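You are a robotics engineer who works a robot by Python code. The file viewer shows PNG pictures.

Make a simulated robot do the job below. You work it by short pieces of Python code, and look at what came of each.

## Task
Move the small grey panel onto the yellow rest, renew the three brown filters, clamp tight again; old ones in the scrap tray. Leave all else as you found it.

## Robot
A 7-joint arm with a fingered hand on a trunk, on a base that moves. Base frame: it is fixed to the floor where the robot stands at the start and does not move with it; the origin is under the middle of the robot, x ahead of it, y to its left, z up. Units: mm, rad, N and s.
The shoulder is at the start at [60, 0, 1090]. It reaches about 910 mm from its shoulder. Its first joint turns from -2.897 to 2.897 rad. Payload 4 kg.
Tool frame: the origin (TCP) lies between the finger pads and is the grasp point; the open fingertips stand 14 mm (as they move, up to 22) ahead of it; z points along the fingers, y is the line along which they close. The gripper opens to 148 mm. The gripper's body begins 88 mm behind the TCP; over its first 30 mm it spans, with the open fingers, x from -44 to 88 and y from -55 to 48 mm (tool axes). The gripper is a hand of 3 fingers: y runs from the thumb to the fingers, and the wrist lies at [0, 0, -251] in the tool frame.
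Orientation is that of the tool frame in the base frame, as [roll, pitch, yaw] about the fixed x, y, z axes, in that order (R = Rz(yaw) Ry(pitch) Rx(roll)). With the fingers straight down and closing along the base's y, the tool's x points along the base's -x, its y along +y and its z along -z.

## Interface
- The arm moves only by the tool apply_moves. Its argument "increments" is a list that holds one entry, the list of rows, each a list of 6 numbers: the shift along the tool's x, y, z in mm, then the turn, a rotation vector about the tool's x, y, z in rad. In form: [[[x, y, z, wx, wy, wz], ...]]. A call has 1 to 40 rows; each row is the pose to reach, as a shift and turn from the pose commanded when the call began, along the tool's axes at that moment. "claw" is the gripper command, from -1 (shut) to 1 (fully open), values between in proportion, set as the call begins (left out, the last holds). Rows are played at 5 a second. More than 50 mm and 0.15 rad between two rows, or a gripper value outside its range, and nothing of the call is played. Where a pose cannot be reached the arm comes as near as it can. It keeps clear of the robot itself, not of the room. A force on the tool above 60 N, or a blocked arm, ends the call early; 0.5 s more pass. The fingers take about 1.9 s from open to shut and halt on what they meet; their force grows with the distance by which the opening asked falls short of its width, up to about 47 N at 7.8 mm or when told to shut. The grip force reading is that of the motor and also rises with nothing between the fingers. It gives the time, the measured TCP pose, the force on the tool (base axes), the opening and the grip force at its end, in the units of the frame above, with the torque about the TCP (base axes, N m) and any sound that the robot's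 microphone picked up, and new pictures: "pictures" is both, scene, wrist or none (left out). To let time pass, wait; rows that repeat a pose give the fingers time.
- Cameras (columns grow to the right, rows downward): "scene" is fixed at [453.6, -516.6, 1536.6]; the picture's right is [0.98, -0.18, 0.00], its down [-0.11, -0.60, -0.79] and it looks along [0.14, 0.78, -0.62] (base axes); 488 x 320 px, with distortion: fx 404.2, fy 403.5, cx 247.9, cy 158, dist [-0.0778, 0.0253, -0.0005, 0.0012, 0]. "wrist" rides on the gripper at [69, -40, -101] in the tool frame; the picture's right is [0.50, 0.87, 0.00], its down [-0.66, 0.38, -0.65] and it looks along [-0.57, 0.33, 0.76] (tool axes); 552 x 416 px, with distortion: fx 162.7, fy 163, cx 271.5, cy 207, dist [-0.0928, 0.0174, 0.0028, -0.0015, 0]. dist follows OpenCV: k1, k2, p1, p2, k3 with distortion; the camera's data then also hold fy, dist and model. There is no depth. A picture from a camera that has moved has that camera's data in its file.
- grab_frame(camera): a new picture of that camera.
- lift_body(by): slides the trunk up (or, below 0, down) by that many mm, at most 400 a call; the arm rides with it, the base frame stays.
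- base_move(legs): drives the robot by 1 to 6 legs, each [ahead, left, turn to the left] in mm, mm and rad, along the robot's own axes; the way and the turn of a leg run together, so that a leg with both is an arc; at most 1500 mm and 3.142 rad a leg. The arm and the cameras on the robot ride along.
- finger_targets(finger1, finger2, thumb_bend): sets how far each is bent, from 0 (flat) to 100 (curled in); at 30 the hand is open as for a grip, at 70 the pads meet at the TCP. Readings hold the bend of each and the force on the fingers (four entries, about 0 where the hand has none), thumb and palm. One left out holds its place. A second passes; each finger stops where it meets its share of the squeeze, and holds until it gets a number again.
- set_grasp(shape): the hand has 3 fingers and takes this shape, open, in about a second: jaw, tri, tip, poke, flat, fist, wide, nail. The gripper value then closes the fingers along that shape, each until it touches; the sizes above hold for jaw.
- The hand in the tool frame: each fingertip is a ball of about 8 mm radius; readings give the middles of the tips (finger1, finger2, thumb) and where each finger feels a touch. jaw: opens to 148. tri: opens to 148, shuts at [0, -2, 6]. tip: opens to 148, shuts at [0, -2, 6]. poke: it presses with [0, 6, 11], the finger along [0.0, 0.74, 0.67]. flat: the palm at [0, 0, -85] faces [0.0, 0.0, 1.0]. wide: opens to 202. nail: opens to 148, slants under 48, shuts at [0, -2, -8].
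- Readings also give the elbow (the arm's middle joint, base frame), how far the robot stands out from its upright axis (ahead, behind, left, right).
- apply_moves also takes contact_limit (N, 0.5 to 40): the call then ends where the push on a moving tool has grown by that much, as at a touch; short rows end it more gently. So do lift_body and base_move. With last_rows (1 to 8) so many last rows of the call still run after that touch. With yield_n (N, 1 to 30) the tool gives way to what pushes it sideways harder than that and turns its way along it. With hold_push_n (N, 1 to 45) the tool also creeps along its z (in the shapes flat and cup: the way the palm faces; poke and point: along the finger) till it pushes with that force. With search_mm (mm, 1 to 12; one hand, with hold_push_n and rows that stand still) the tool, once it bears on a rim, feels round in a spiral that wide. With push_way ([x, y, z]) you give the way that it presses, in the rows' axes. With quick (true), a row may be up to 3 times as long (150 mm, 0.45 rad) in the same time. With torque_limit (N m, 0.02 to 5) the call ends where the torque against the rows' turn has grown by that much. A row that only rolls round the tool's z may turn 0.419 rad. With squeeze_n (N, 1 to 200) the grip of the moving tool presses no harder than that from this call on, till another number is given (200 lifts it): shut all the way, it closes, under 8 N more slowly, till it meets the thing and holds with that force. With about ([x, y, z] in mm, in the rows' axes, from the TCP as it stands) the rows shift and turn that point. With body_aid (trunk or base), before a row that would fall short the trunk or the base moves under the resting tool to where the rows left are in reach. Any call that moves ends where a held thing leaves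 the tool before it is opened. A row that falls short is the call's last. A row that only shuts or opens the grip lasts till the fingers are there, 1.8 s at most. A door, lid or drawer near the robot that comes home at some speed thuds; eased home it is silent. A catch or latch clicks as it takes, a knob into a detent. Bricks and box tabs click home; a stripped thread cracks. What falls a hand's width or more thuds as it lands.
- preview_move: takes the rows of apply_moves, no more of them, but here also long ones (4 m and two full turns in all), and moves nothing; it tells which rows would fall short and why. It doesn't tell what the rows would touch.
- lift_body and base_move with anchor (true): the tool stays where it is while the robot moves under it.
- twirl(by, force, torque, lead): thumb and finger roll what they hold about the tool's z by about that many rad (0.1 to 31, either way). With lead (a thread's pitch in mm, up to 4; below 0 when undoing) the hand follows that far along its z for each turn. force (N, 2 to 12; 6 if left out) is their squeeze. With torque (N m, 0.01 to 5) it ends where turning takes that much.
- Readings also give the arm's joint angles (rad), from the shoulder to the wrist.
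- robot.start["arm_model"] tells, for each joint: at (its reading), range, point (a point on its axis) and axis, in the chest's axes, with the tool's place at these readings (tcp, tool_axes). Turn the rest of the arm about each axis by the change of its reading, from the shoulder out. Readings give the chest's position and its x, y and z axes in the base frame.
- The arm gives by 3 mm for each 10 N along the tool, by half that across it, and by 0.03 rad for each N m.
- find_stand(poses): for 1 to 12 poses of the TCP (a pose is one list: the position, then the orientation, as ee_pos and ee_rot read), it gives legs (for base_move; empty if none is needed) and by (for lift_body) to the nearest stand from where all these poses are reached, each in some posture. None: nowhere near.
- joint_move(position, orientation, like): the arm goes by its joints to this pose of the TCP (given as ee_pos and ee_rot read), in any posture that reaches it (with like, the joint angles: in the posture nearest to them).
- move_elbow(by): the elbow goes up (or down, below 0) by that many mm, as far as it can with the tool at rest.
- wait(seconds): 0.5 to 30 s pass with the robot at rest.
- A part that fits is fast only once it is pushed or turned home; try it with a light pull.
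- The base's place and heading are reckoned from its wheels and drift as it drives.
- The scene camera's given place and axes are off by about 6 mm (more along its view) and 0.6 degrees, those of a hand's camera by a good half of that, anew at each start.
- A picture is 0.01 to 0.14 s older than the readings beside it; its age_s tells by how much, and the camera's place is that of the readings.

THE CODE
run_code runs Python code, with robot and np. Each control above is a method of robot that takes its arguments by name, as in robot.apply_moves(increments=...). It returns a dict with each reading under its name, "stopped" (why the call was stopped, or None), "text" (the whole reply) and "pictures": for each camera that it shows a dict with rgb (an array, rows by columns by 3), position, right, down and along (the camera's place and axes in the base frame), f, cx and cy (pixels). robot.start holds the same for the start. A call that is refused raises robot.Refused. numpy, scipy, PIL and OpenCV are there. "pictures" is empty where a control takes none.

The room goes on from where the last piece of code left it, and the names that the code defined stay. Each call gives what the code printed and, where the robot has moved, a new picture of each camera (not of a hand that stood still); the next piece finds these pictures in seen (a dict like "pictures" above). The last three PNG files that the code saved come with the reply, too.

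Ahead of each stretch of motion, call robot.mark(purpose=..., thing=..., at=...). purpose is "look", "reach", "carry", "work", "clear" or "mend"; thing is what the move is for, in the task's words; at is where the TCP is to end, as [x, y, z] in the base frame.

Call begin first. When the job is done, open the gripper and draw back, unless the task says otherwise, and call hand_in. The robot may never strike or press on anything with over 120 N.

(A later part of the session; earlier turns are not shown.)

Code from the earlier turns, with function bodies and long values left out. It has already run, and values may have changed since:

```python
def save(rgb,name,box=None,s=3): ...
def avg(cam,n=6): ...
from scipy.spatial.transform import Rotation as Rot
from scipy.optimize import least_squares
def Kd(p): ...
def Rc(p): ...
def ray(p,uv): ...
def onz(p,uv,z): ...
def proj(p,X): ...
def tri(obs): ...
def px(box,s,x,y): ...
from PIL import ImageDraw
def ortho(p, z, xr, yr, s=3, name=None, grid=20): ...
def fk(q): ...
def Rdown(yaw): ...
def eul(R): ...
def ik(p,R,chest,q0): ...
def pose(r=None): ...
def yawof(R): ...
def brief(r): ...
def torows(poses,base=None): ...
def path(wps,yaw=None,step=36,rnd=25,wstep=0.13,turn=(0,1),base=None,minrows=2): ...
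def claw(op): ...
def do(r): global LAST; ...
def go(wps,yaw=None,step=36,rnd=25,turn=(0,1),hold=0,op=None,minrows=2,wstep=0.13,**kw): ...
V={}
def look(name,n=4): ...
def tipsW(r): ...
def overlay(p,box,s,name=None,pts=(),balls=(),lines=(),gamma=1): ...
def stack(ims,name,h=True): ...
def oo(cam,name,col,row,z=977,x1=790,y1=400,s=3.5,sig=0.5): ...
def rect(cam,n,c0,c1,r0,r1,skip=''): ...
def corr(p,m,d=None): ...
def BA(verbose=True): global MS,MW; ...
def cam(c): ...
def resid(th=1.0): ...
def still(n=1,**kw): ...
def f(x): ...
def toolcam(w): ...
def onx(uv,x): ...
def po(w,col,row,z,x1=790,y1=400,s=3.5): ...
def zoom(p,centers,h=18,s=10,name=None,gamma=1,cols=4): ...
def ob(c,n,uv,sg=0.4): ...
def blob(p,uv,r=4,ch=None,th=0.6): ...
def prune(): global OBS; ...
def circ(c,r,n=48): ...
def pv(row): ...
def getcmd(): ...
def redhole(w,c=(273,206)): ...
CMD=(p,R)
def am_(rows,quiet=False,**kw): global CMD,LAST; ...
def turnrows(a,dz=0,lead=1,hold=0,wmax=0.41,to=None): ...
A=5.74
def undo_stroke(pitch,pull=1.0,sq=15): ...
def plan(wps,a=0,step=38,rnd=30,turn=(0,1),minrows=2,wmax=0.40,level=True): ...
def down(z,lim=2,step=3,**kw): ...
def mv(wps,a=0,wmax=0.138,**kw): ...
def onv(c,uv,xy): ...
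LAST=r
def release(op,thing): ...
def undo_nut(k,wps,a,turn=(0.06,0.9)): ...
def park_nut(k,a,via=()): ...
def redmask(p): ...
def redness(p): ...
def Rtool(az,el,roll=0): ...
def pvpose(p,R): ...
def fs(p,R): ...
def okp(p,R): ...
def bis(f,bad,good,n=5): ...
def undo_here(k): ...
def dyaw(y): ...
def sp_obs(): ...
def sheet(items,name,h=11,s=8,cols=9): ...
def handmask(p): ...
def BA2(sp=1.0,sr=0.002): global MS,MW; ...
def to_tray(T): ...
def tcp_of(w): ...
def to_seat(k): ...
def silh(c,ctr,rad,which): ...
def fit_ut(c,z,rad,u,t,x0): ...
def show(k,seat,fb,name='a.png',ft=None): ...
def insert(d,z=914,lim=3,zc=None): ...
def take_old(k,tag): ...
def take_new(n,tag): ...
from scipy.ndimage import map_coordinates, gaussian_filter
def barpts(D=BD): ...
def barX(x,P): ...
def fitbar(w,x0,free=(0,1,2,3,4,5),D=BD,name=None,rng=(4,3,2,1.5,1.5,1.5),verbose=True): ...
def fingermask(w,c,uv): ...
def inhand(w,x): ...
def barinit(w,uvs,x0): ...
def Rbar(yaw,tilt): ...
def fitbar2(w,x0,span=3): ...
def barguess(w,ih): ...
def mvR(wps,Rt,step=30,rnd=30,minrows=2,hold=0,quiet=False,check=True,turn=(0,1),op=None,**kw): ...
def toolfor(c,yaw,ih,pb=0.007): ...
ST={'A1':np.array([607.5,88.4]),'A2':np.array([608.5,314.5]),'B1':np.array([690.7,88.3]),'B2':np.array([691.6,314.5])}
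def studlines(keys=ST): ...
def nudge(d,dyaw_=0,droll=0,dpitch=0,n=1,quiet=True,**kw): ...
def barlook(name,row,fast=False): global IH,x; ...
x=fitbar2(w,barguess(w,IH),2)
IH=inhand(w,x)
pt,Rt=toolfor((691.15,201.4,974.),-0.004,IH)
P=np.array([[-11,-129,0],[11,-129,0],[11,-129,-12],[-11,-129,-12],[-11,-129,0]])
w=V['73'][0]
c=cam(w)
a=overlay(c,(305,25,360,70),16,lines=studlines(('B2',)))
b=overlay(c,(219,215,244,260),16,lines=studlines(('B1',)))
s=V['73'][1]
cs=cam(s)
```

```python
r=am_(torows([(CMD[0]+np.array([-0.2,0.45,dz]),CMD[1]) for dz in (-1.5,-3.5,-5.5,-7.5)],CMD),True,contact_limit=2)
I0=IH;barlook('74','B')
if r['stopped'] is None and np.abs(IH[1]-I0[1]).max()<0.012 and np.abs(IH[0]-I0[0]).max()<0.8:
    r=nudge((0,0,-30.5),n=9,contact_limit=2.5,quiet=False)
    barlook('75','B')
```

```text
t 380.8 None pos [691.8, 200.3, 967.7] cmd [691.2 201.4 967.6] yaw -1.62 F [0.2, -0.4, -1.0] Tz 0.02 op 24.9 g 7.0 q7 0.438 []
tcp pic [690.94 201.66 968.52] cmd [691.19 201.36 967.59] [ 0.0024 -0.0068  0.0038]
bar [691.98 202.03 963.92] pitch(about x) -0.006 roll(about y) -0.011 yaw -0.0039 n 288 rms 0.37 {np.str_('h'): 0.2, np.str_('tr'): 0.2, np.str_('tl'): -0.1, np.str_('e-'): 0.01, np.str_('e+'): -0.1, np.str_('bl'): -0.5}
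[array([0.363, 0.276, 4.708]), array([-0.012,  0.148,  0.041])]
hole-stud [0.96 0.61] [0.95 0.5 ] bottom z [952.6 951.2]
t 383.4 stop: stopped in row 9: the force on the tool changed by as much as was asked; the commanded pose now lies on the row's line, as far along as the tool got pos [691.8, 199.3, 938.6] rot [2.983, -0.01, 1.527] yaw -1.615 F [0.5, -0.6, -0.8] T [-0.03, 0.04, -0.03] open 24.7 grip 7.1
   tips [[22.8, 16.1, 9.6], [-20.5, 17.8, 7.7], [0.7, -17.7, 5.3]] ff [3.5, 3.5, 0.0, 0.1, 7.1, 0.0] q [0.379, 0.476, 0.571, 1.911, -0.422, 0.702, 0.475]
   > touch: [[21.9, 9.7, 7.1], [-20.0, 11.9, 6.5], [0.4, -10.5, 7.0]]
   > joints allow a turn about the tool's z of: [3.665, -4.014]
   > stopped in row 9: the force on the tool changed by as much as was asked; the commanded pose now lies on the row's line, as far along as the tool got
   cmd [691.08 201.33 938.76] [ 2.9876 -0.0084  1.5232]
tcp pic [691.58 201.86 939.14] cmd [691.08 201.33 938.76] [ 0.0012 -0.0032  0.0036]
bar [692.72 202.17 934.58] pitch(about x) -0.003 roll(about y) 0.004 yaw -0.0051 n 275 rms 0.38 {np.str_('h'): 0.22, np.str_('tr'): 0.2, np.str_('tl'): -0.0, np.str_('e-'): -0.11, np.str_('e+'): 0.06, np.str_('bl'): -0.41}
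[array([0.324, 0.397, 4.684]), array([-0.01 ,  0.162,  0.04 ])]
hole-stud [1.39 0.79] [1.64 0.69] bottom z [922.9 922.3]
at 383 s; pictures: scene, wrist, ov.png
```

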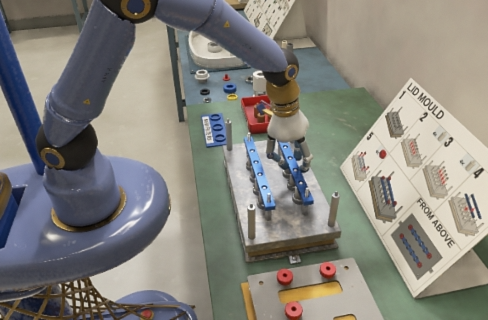

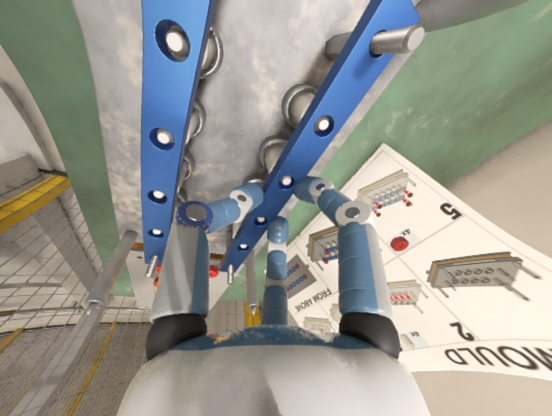

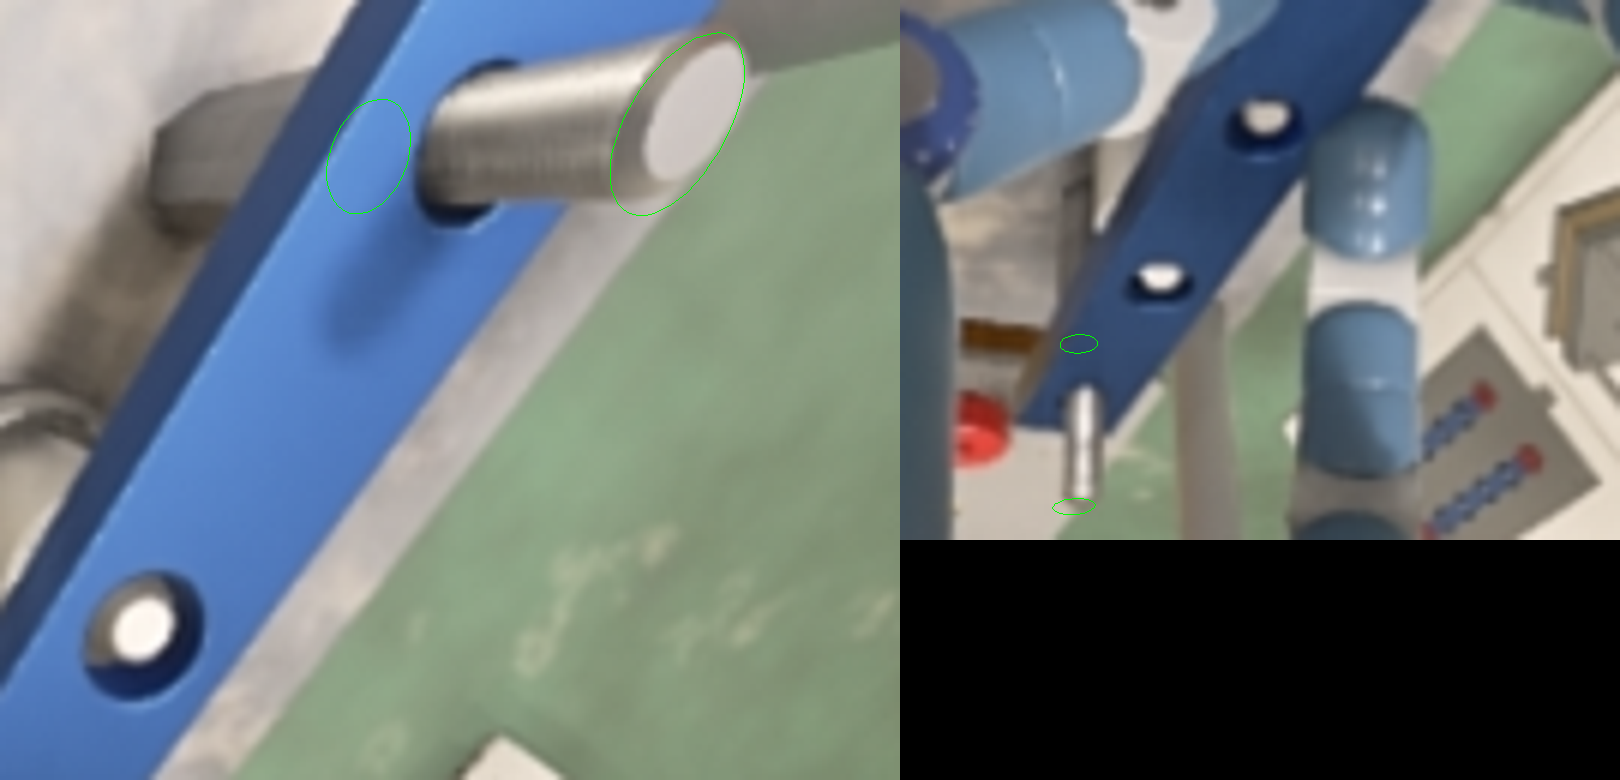

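```python
robot.mark(purpose='clear',thing='clamp bar',at=[691.,195.,985.])
r=am_([[0]*6],True,claw=claw(46))
robot.mark(purpose='reach',thing='clamp nut',at=[695.4,-62.,880.3])
r=mvR([(691,201,1008),(690,-62,1008),(695.4,-62,930),(695.4,-62,880.3)],Rdown(0.0),step=40,rnd=45,turn=(0.06,0.92))
w,s=look('76');p,R=tcp_of(w);print(p)
overlay(w,(190,130,370,280),6,'w.png')
```

```text
t 384.9 None pos [692.1, 199.3, 938.3] cmd [691.1 201.3 938.8] yaw -1.61 F [0.6, -0.3, -0.1] Tz 0.0 op 47.1 g 0.1 q7 0.475 ['mean force: [0.21, -0.01, -0.17]']
t 388.6 stop: None pos [695.7, -62.7, 879.5] rot [3.141, 0.001, -3.14] yaw 0.002 F [-0.5, -0.9, -0.3] T [-0.03, -0.03, 0.02] open 47.1 grip 0.1
   tips [[27.7, 16.0, 6.3], [-26.1, 16.0, 4.9], [0.2, -31.7, 5.5]] ff [0.0, 0.0, 0.1, 0.0, 0.0, 0.0] q [0.948, 0.894, 0.77, 1.538, -0.696, 1.004, -1.55]
   > joints allow a turn about the tool's z of: [5.585, -1.745]
   cmd [695.4 -62.  880.3] [-3.1416  0.     -3.1416]
[695.72286412 -62.21388119 880.66471233]
at 389 s; pictures: scene, wrist, w.png
```

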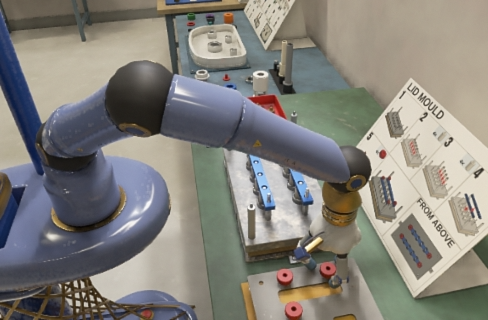

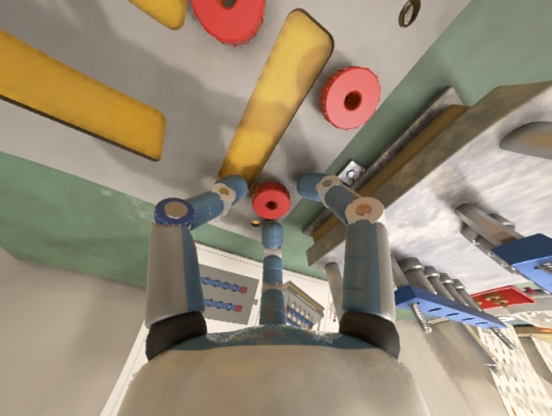

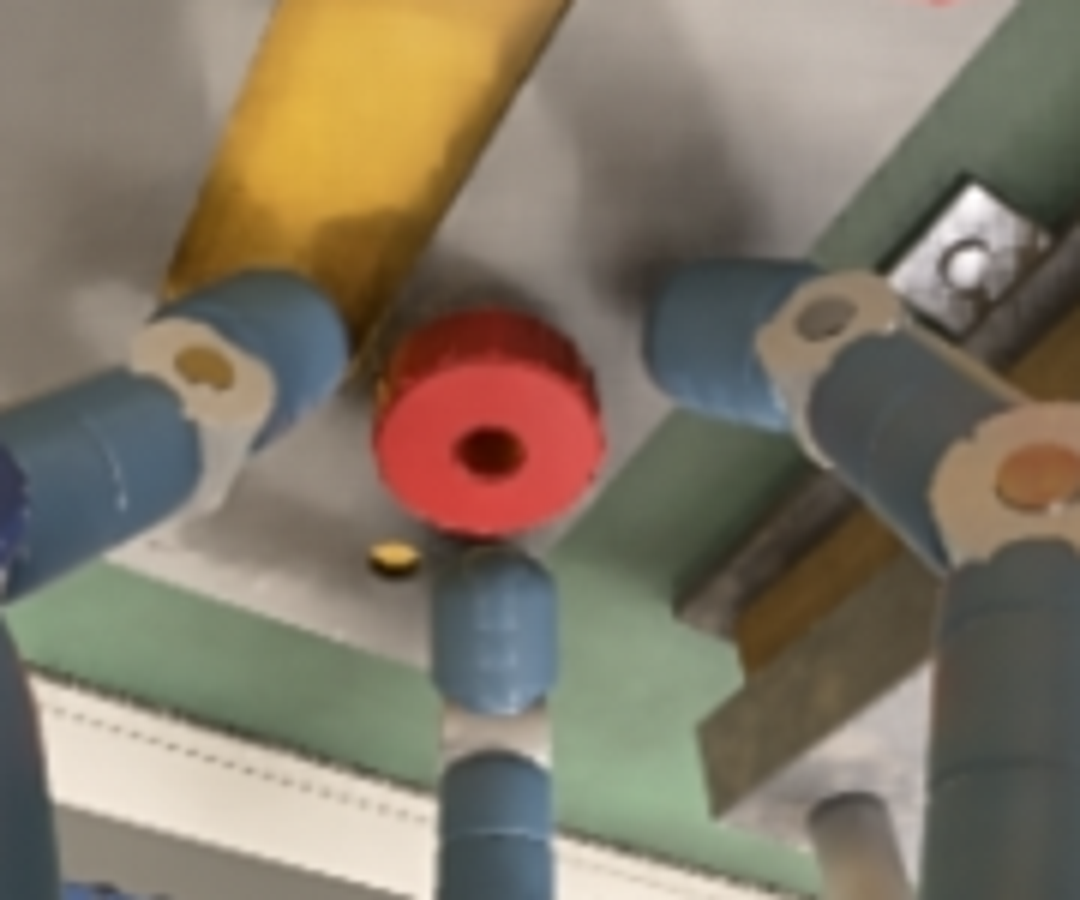

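```python
def fitmodel(w,P,T,x0,free=(0,1,2),rng=(3,2,1.5,1.5),mask=True,prior=None,chan=None):
    c=cam(w);im=np.stack([gaussian_filter(w['rgb'][...,k].astype(float),0.5) for k in range(3)],-1);x=np.array(x0,float);free=list(free)
    for R_ in rng:
        uv=proj(c,barX(x,P));t=proj(c,barX(x,P+0.05*T))-uv;t/=np.linalg.norm(t,axis=1)[:,None];n=np.c_[-t[:,1],t[:,0]]
        ok=(uv[:,0]>4)&(uv[:,0]<547)&(uv[:,1]>4)&(uv[:,1]<411)
        if mask is True: ok&=fingermask(w,c,uv)
        elif mask is not False: ok&=mask(uv)
        ss=np.arange(-R_-0.5,R_+0.51,0.1);Q=uv[:,None]+ss[None,:,None]*n[:,None]
        I=np.stack([map_coordinates(im[...,k],[Q[...,1],Q[...,0]],order=3,mode='nearest') for k in range(3)],-1)
        G=np.linalg.norm(I[:,10:]-I[:,:-10],axis=2);sm=(ss[10:]+ss[:-10])/2
        j=(G*np.exp(-0.5*(sm/(R_*1.2))**2)).argmax(1);g=G[np.arange(len(j)),j];ok&=(g>7)&(j>0)&(j<len(sm)-1)
        M=uv+sm[j][:,None]*n
        def f(z):
            y=x.copy();y[free]=z;return ((proj(c,barX(y,P[ok]))-M[ok])*n[ok]).sum(1)
        s=least_squares(f,x[free],loss='soft_l1',f_scale=0.3,x_scale=np.array([1,1,1,.05,.05,.05])[free]);x[free]=s.x
    return x,ok,s.fun
def ring(r,z,n,a0=0,a1=2*np.pi):
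    t=a0+(a1-a0)*(np.arange(n)+.5)/n;return np.c_[r*np.cos(t),r*np.sin(t),z+0*t],np.c_[-np.sin(t),np.cos(t),0*t]
NUT=dict(R=15.0,rb=4.5,h=11.5)
def nutpts(az):
    L=[ring(NUT['R'],0,60),ring(NUT['rb'],0,40),ring(NUT['R'],-NUT['h'],20,az-0.9,az+0.9)]
    return np.vstack([l[0] for l in L]),np.vstack([l[1] for l in L])
def fitnut(w,c0=None,free=(0,1,2,3,4),show=None):
    p,R=tcp_of(w);c=cam(w)
    if c0 is None: c0=p
    d=np.array(c['position'])-c0;P,T=nutpts(np.arctan2(d[1],d[0]))
    def m(uv):
        ok=np.ones(len(uv),bool)
        for t in np.array(w['r']['fingertips']):
            X=p+R@t;ok&=np.linalg.norm(uv-proj(c,X)[0],axis=1)>c['f']*8.8/np.linalg.norm(X-c['position'])
        ok[60:100]=True;return ok
    x,ok,e=fitmodel(w,P,T,np.r_[c0,0,0,0],(0,1),rng=(4,3),mask=m)
    x,ok,e=fitmodel(w,P,T,x,free,rng=(2,1.5,1.5),mask=m)
    Rn=Rot.from_rotvec(x[3:]).as_matrix();hub=x[:3]+Rn@[0,0,-18]
    print('nut top',x[:3].round(2),'tilt',x[3:5].round(3),'rms %.2f'%np.sqrt(np.mean(e**2)),'n',ok.sum(),'| top-tcp',(x[:3]-p).round(2),'hub-tcp',(hub-p).round(2))
    if show is not None:
        u=proj(c,x[:3])[0].round().astype(int);box=(u[0]-45,u[1]-55,u[0]+45,u[1]+35);o=overlay(w,box,9);dr=ImageDraw.Draw(o)
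        for (u,v),k in zip(proj(c,barX(x,P)),ok):
            a=((u+.5-box[0])*9,(v+.5-box[1])*9);dr.ellipse([a[0]-1,a[1]-1,a[0]+1,a[1]+1],fill=(0,255,0) if k else (255,255,0))
        show.append(o)
    return x
ims=[];xn=fitnut(w,show=ims)
r=am_([[0]*6]*2,claw=claw(20),squeeze_n=6)
w,s=look('77');xn=fitnut(w,show=ims);stack(ims,'fit.png')
```

```text
nut top [692.99 -64.11 882.41] tilt [-0.06   0.005] rms 0.28 n 120 | top-tcp [-2.73 -1.89  1.75] hub-tcp [ -2.82  -2.97 -16.22]
t 389.8 stop: None pos [695.8, -62.6, 879.6] rot [3.141, 0.001, -3.14] yaw 0.002 F [0.2, 0.4, 0.3] T [0.01, -0.02, -0.04] open 27.1 grip 6.1
   tips [[17.5, 9.8, 5.4], [-18.5, 11.1, 4.9], [0.4, -20.3, 4.4]] ff [4.4, 4.7, 0.0, 0.0, 4.3, 0.0] q [0.946, 0.892, 0.77, 1.538, -0.696, 1.004, -1.55]
   > mean force: [0.08, 0.14, 0.16]
   > touch: [[12.0, 8.0, 5.7], [-14.1, 7.9, 4.3], [-1.8, -14.1, 5.3]]
   > joints allow a turn about the tool's z of: [5.585, -1.745]
   cmd [695.4 -62.  880.3] [-3.1416  0.     -3.1416]
nut top [695.89 -61.03 883.07] tilt [-0.03 -0.01] rms 0.26 n 95 | top-tcp [0.09 1.06 2.28] hub-tcp [  0.28   0.52 -15.71]
at 390 s; pictures: scene, wrist, fit.png
```

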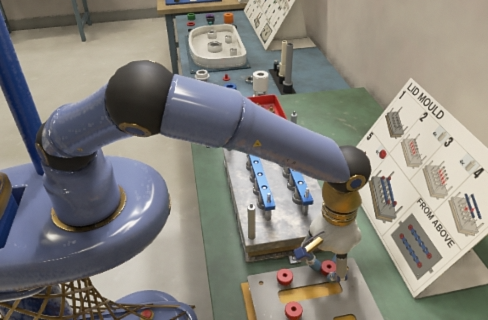

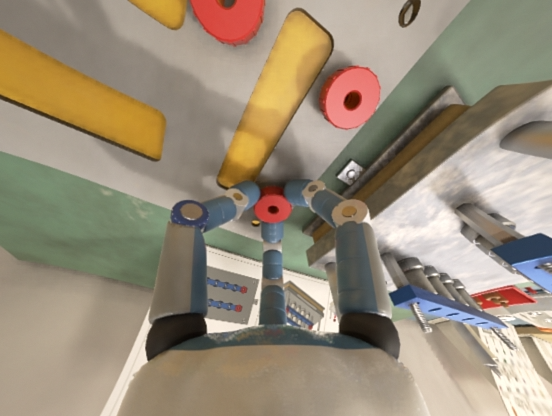

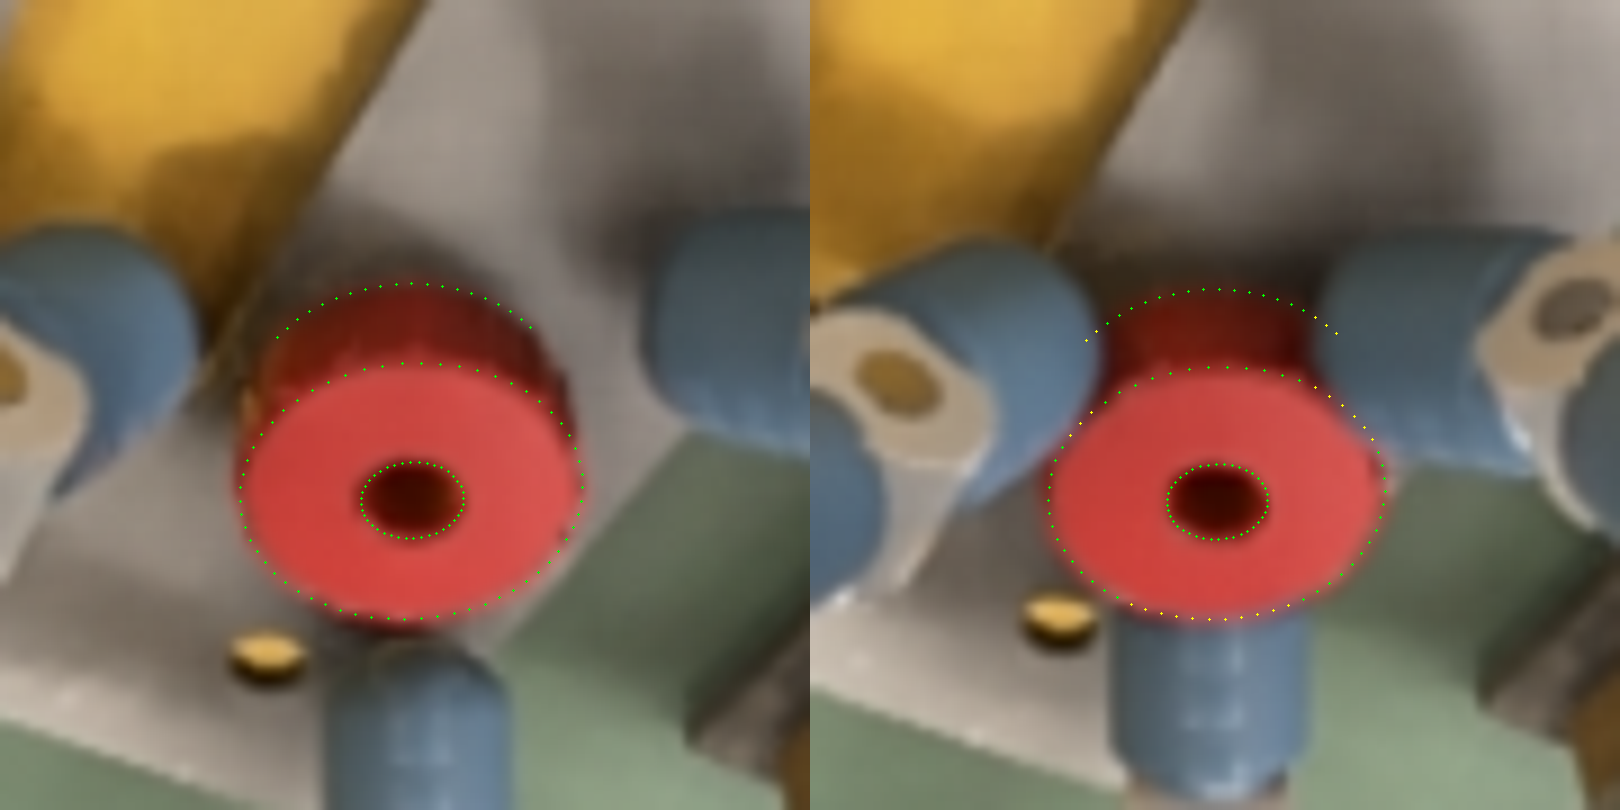

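```python
def nutoff(w,xn,zprior=-0.2):
    """in-hand offset (tool axes) of the nut's axis: picture ray, with its depth from size, tips and grip height"""
    p,R=tcp_of(w);o=np.array(cam(w)['position']);v=(xn[:3]-o);v/=np.linalg.norm(v[:2])
    tp=np.array(w['r']['fingertips'])[:,:2];cc=np.linalg.solve(2*(tp[1:]-tp[0]),(tp[1:]**2).sum(1)-(tp[0]**2).sum())
    cw=p+R@np.r_[cc,0];t1=(cw-xn[:3])[:2]@v[:2];t2=(p[2]+zprior-xn[2])/v[2]
    t=(t1/0.36+t2/0.64)/(1+1/0.36+1/0.64);X=xn[:3]+t*v
    print('t tips %.2f height %.2f -> %.2f'%(t1,t2,t),'tips centre',cc.round(2),'picture',(R.T@(X-p)).round(2))
    return R.T@(X-p)*[.8,.8,1]+np.r_[cc,0]*.2
off=nutoff(w,xn)
def yaw_for(pos,q7t,y0):
    return y0
yw=1.45;Rt=Rdown(yw);tgt=np.r_[ST['B1']-(Rt@off)[:2],981.];print(tgt)
robot.mark(purpose='carry',thing='clamp nut',at=[float(tgt[0]),float(tgt[1]),958.])
r=mvR([(695.4,-62,1012),(tgt[0],tgt[1],1012),tgt],Rt,step=34,rnd=38,turn=(0.05,0.95),hold=1)
w,s=look('78');ims=[];xn=fitnut(w,show=ims);off=nutoff(w,xn)
c=cam(w);stack([ims[0],overlay(c,(200,120,345,265),5.6,lines=[circ((*ST['B1'],z),4) for z in (957,934.5)])],'fit.png')
overlay(cam(s),(270,150,340,230),12,'s.png',lines=[circ((*ST['B1'],z),4) for z in (957,934.5)]+[circ(xn[:3],15),circ(xn[:3],4.5)])
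```

```text
t tips 0.29 height 2.20 -> 0.80 tips centre [-0.87  0.33] picture [-0.77  1.47 -1.38]
[691.83394704  87.36408489 981.        ]
t 393.2 stop: None pos [691.1, 87.1, 980.5] rot [-3.141, 0.004, -1.689] yaw 1.453 F [-0.2, 1.1, -0.3] T [0.0, -0.01, -0.01] open 26.7 grip 6.2
   tips [[17.0, 10.1, 5.1], [-18.8, 10.7, 6.4], [0.4, -20.3, 4.4]] ff [4.6, 5.1, 0.1, 0.1, 4.2, 0.1] q [0.958, 0.805, 1.204, 1.679, -0.791, 1.229, -2.59]
   > touch: [[11.6, 8.0, 5.5], [-14.0, 8.3, 4.4], [-2.1, -14.1, 5.0]]
   > joints allow a turn about the tool's z of: [6.283, -0.524]
   cmd [691.83  87.36 981.  ] [-3.1416  0.     -1.6916]
nut top [691.6   89.01 984.1 ] tilt [-0.067 -0.041] rms 0.28 n 97 | top-tcp [-0.33  0.05  3.4 ] hub-tcp [  0.41  -1.15 -14.54]
t tips 0.87 height 3.23 -> 1.40 tips centre [-1.07  0.24] picture [-1.22  1.03 -1.84]
at 393 s; pictures: scene, wrist, fit.png, s.png
```

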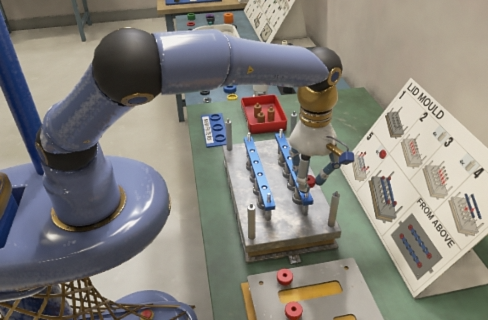

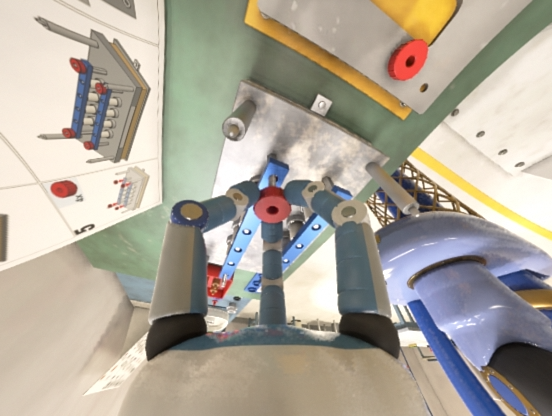

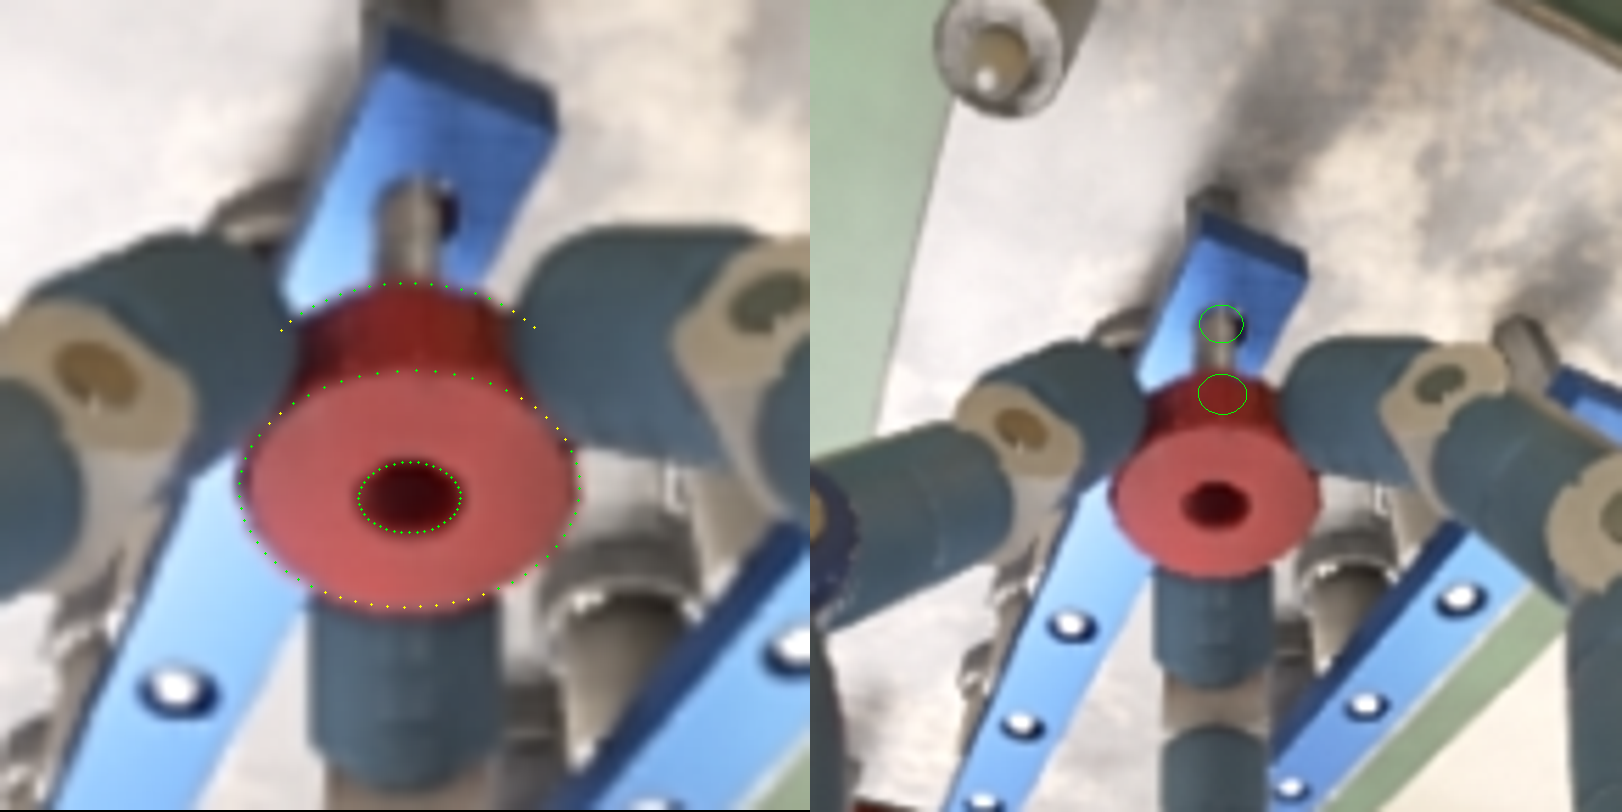

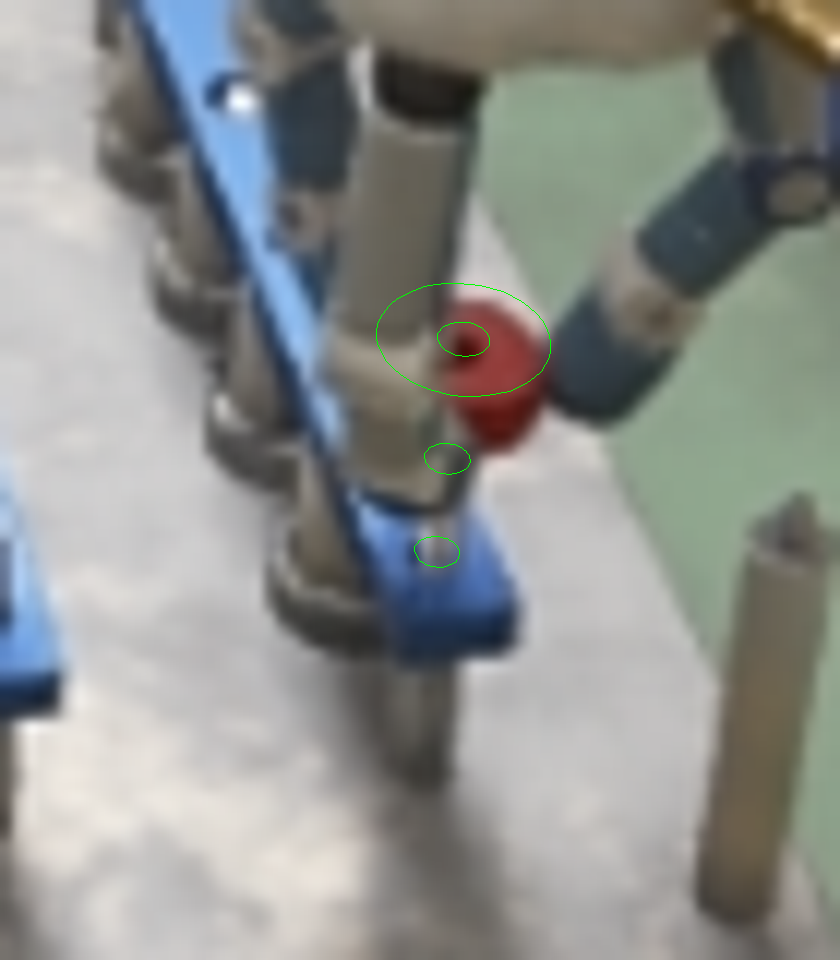

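```python
r=am_(torows([(CMD[0]+np.array([0.25,-0.6,dz]),CMD[1]) for dz in np.linspace(-2.5,-25,9)],CMD),contact_limit=2)
w,s=look('79');ims=[];xn=fitnut(w,show=ims);print(tcp_of(w)[0])
c=cam(w);stack([ims[0],overlay(c,(200,120,345,265),5.6,lines=[circ((*ST['B1'],z),4) for z in (957,934.5)])],'fit.png')
```

```text
t 395.9 stop: stopped in row 9: the force on the tool changed by as much as was asked; the commanded pose now lies on the row's line, as far along as the tool got pos [693.4, 85.9, 956.0] rot [-3.141, 0.004, -1.689] yaw 1.453 F [2.9, -0.2, 0.8] T [-0.05, -0.04, 0.0] open 26.7 grip 6.1
   tips [[17.4, 9.8, 5.5], [-19.4, 9.7, 6.5], [0.4, -20.9, 5.8]] ff [4.2, 4.8, 0.1, 0.1, 5.2, 0.0] q [0.948, 0.831, 1.169, 1.71, -0.822, 1.178, -2.571]
   > touch: [[10.8, 6.4, 4.9], [-13.6, 8.1, 5.2], [-2.4, -14.6, 6.3]]
   > joints allow a turn about the tool's z of: [6.283, -0.524]
   > stopped in row 9: the force on the tool changed by as much as was asked; the commanded pose now lies on the row's line, as far along as the tool got
   cmd [692.08  86.76 956.3 ] [ 3.1399 -0.0005 -1.6916]
nut top [691.04  87.98 958.56] tilt [-0.051 -0.058] rms 0.55 n 90 | top-tcp [-0.37  0.73  2.23] hub-tcp [  0.67  -0.19 -15.72]
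[691.41370112  87.2525864  956.33779431]
at 396 s; pictures: scene, wrist, fit.png
```

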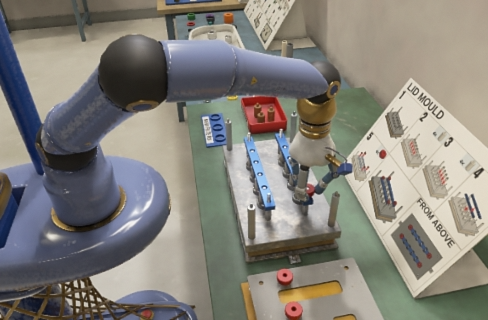

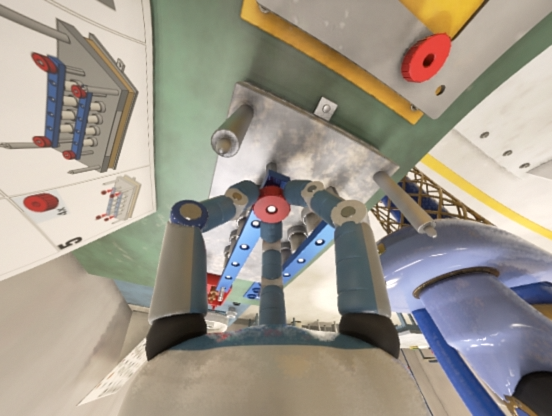

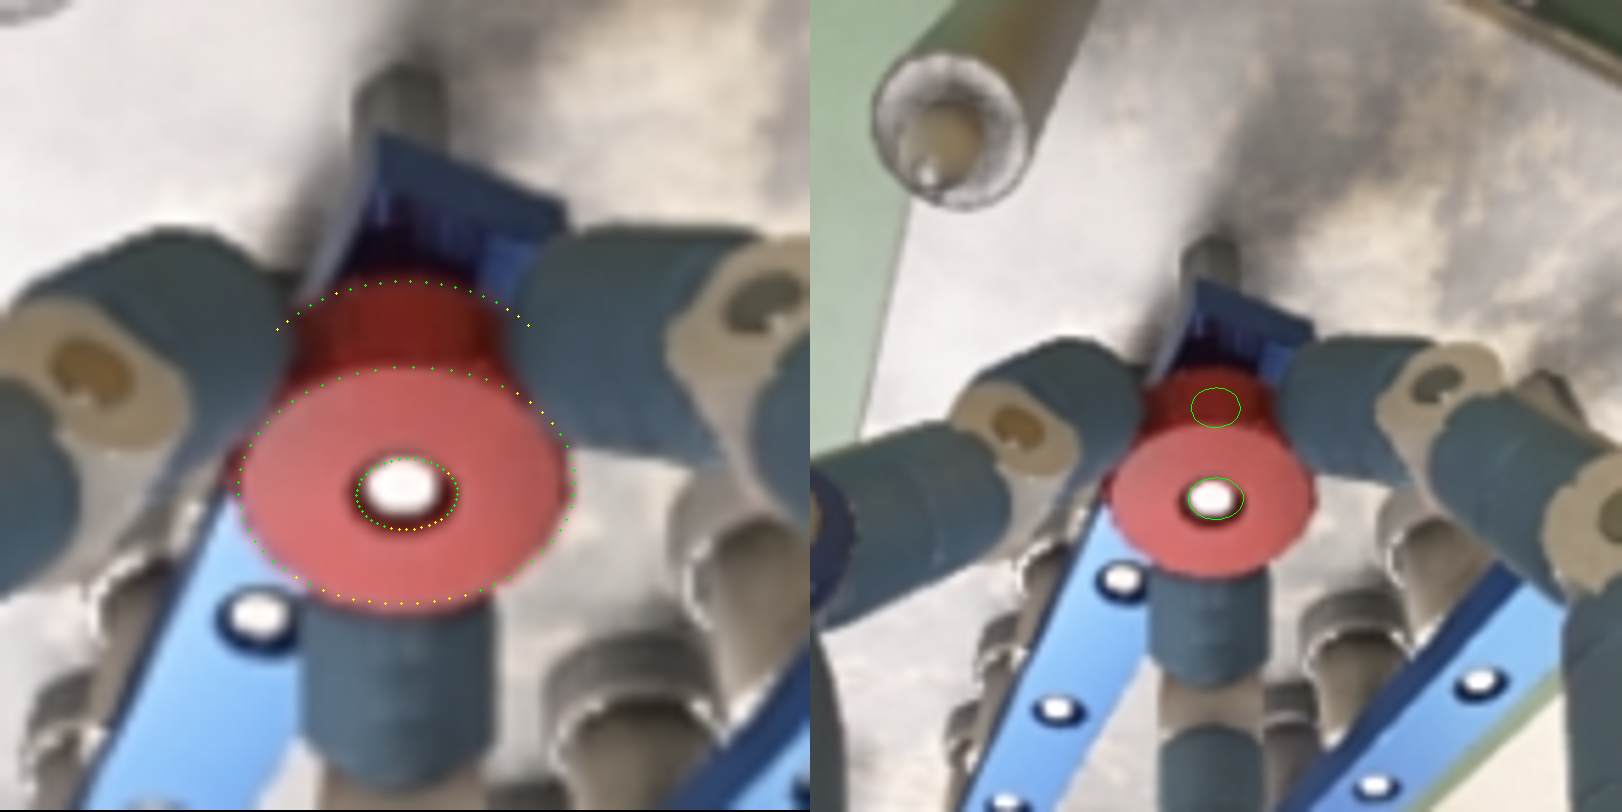

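```python
robot.mark(purpose='work',thing='clamp nut',at=[691.7,88.2,952.])
a0=(2.88-LAST['joint angles'][6])*1.05;print(a0)
r=am_(turnrows(-a0,-a0*0.2-0.6,lead=0,to=(691.7,88.2)),torque_limit=0.15,squeeze_n=8)
TOT=a0
w,s=look('80');print(tcp_of(w)[0])
stack([overlay(V[k][0],(235,165,310,240),10) for k in ('79','80')],'fit.png')
```

```text
5.72355
t 399.1 stop: None pos [693.2, 87.3, 955.2] rot [-3.138, -0.004, -1.134] yaw 2.008 F [3.7, -1.6, -0.3] T [0.01, -0.03, 0.02] open 26.7 grip 7.8
   tips [[17.4, 9.8, 5.5], [-17.7, 9.9, 5.0], [0.4, -20.2, 5.3]] ff [6.8, 6.5, 0.0, 0.0, 7.4, 0.1] q [0.098, 0.497, -0.086, 1.712, 0.051, 0.929, 2.503]
   > touch: [[12.3, 6.9, 4.8], [-13.8, 7.2, 5.6], [-2.0, -14.4, 5.8]]
   > joints allow a turn about the tool's z of: [1.222, -6.283]
   cmd [691.7   88.2  954.56] [ 3.1399  0.0005 -1.1319]
[692.2010708   86.49288539 955.50706944]
at 399 s; pictures: scene, wrist, fit.png
```

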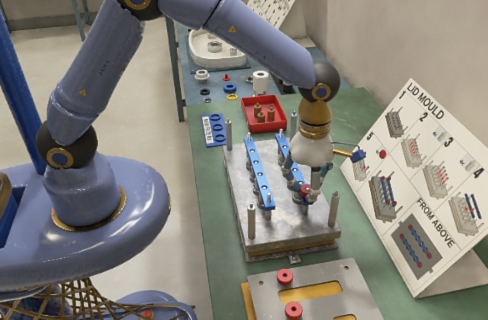

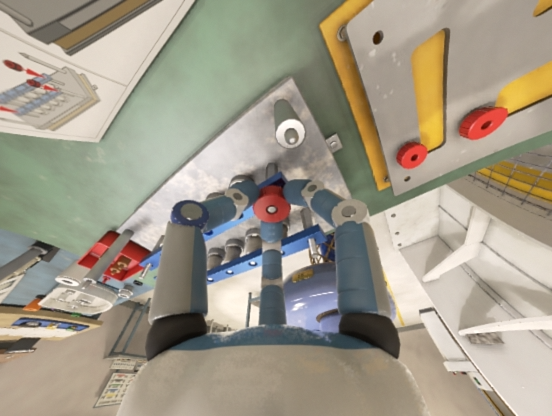

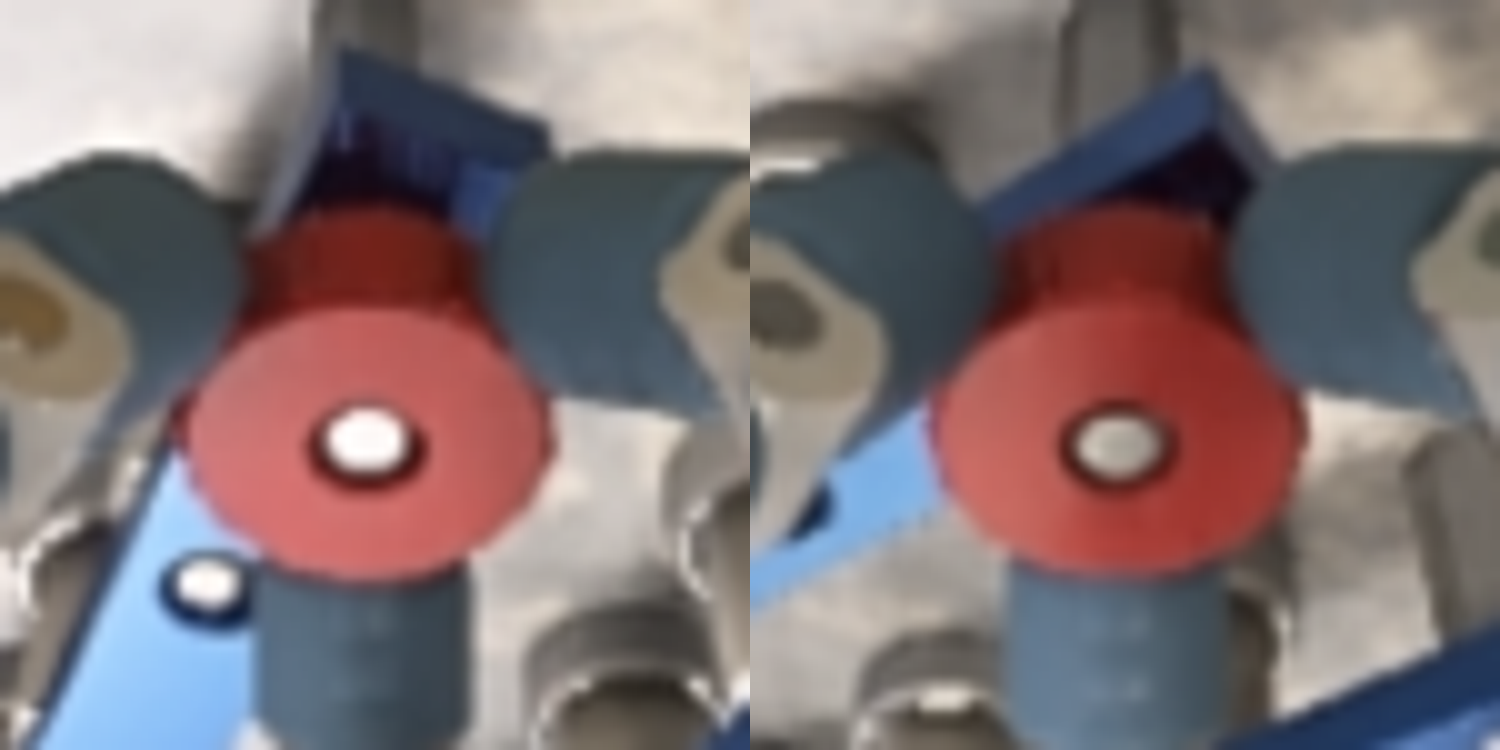

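```python
def stroke(to=None,sq=8,tl=0.15,a=None,back=None,lift=0.0):
    global TOT
    a=a or A;back=back or a
    am_(turnrows(back,lift,lead=1,to=to),True,claw=claw(42))
    y0=yawof(CMD[1]);r=am_(turnrows(-a,-a*0.2-0.3,lead=2),True,claw=claw(20),squeeze_n=sq,torque_limit=tl)
    if r['stopped'] is None: TOT+=a
    else: d=(y0-yawof(CMD[1]))%(2*np.pi);TOT+=d;print('stopped after',d)
    return r
ims=[overlay(V['80'][0],(235,165,310,240),6)]
for i in range(3):
    r=stroke(to=(692.2,87.7) if i==0 else None,lift=0.5)
    w,s=look('81_%d'%i);print(TOT,tcp_of(w)[0]);ims.append(overlay(w,(235,165,310,240),6))
    if r['stopped']: break
stack(ims,'fit.png')
```

```text
t 403.8 None pos [691.9, 87.3, 954.1] cmd [692.2  87.7 955.1] yaw 1.47 F [0.1, 0.1, 0.0] Tz -0.01 op 42.0 g 0.0 q7 -2.588 []
t 408.0 None pos [693.3, 88.6, 952.7] cmd [692.2  87.7 953.6] yaw 2.00 F [-0.1, -0.3, 0.1] Tz 0.02 op 28.5 g 5.8 q7 2.491 []
11.463550000000001 [692.59800303  90.12994058 953.74690676]
t 412.3 None pos [692.3, 88.7, 954.5] cmd [692.2  87.7 954.1] yaw 1.47 F [-0.4, 0.0, -0.3] Tz 0.04 op 43.8 g 0.0 q7 -2.583 []
t 416.4 None pos [693.1, 88.8, 953.8] cmd [692.2  87.7 952.7] yaw 2.00 F [-0.8, -0.8, 0.3] Tz 0.06 op 28.2 g 7.8 q7 2.492 []
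17.20355 [692.11450928  89.60308194 953.54280263]
t 420.7 None pos [694.2, 87.5, 952.8] cmd [692.2  87.7 953.2] yaw 1.47 F [-1.0, -0.4, 0.5] Tz 0.04 op 42.7 g 0.0 q7 -2.583 []
t 425.2 None pos [690.8, 87.7, 951.6] cmd [692.2  87.7 951.7] yaw 2.00 F [1.8, -2.1, 0.0] Tz 0.03 op 26.9 g 7.3 q7 2.501 []
22.943550000000002 [690.91059291  88.2560754  951.65581631]
at 425 s; pictures: scene, wrist, fit.png
```

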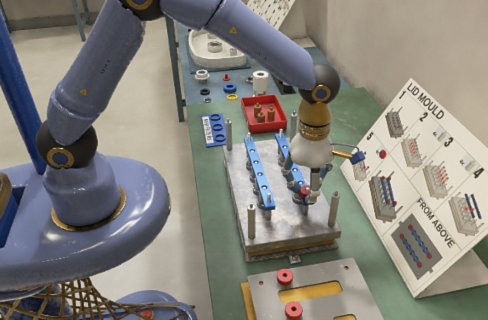

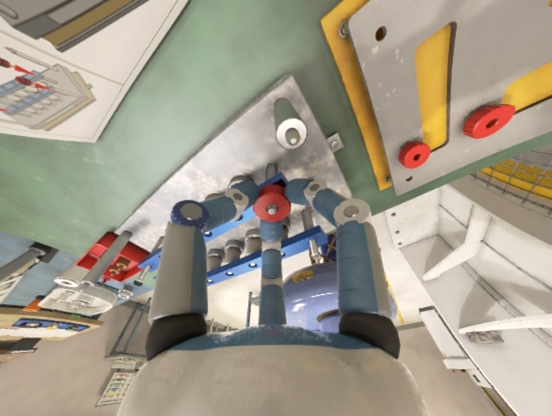

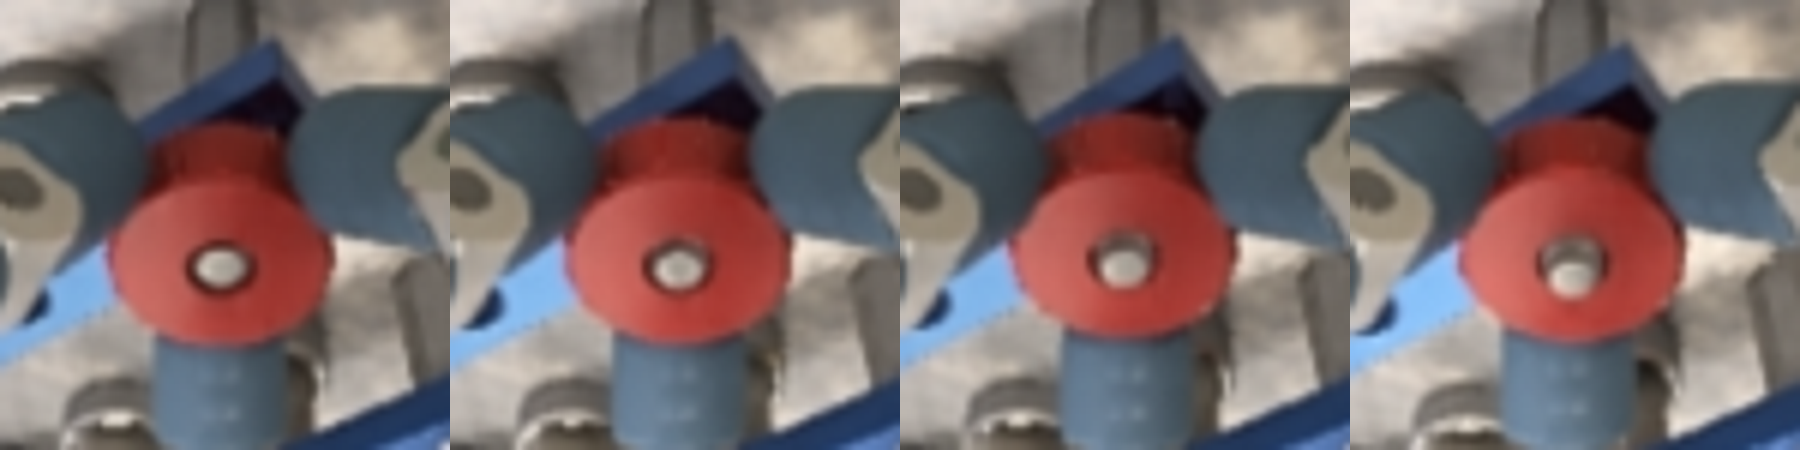

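```python
am_(turnrows(A,0.3,lead=1),True,claw=claw(42))
y0=yawof(CMD[1]);r=am_(turnrows(-A,-A*0.2,lead=2,wmax=0.3),claw=claw(20),squeeze_n=18,torque_limit=0.15)
d=(y0-yawof(CMD[1]))%(2*np.pi);TOT+=d;print(d,TOT)
w,s=look('82');print(tcp_of(w)[0])
stack([overlay(V[k][0],(225,155,320,250),7) for k in ('81_2','82')],'fit.png')
```

```text
t 429.5 None pos [692.7, 86.7, 952.7] cmd [692.2  87.7 952. ] yaw 1.47 F [0.5, 0.6, -0.6] Tz -0.02 op 42.0 g 0.0 q7 -2.583 []
t 435.1 stop: None pos [693.2, 85.9, 950.5] rot [3.141, 0.003, -1.14] yaw 2.002 F [3.7, -1.0, 0.9] T [-0.01, -0.04, 0.05] open 28.0 grip 18.4
   tips [[15.9, 9.5, 5.7], [-17.9, 9.6, 4.7], [0.0, -18.9, 4.9]] ff [15.0, 16.4, 0.0, 0.1, 14.9, 0.0] q [0.068, 0.51, -0.126, 1.709, 0.079, 0.93, 2.485]
   > touch: [[11.5, 7.1, 4.8], [-12.9, 7.7, 5.2], [-1.4, -14.4, 4.7]]
   > joints allow a turn about the tool's z of: [1.222, -6.283]
   cmd [692.19  87.7  950.87] [ 3.1399  0.0005 -1.1319]
5.740000787454214 28.683550787454216
[691.49486406  87.27178639 951.2954431 ]
at 435 s; pictures: scene, wrist, fit.png
```

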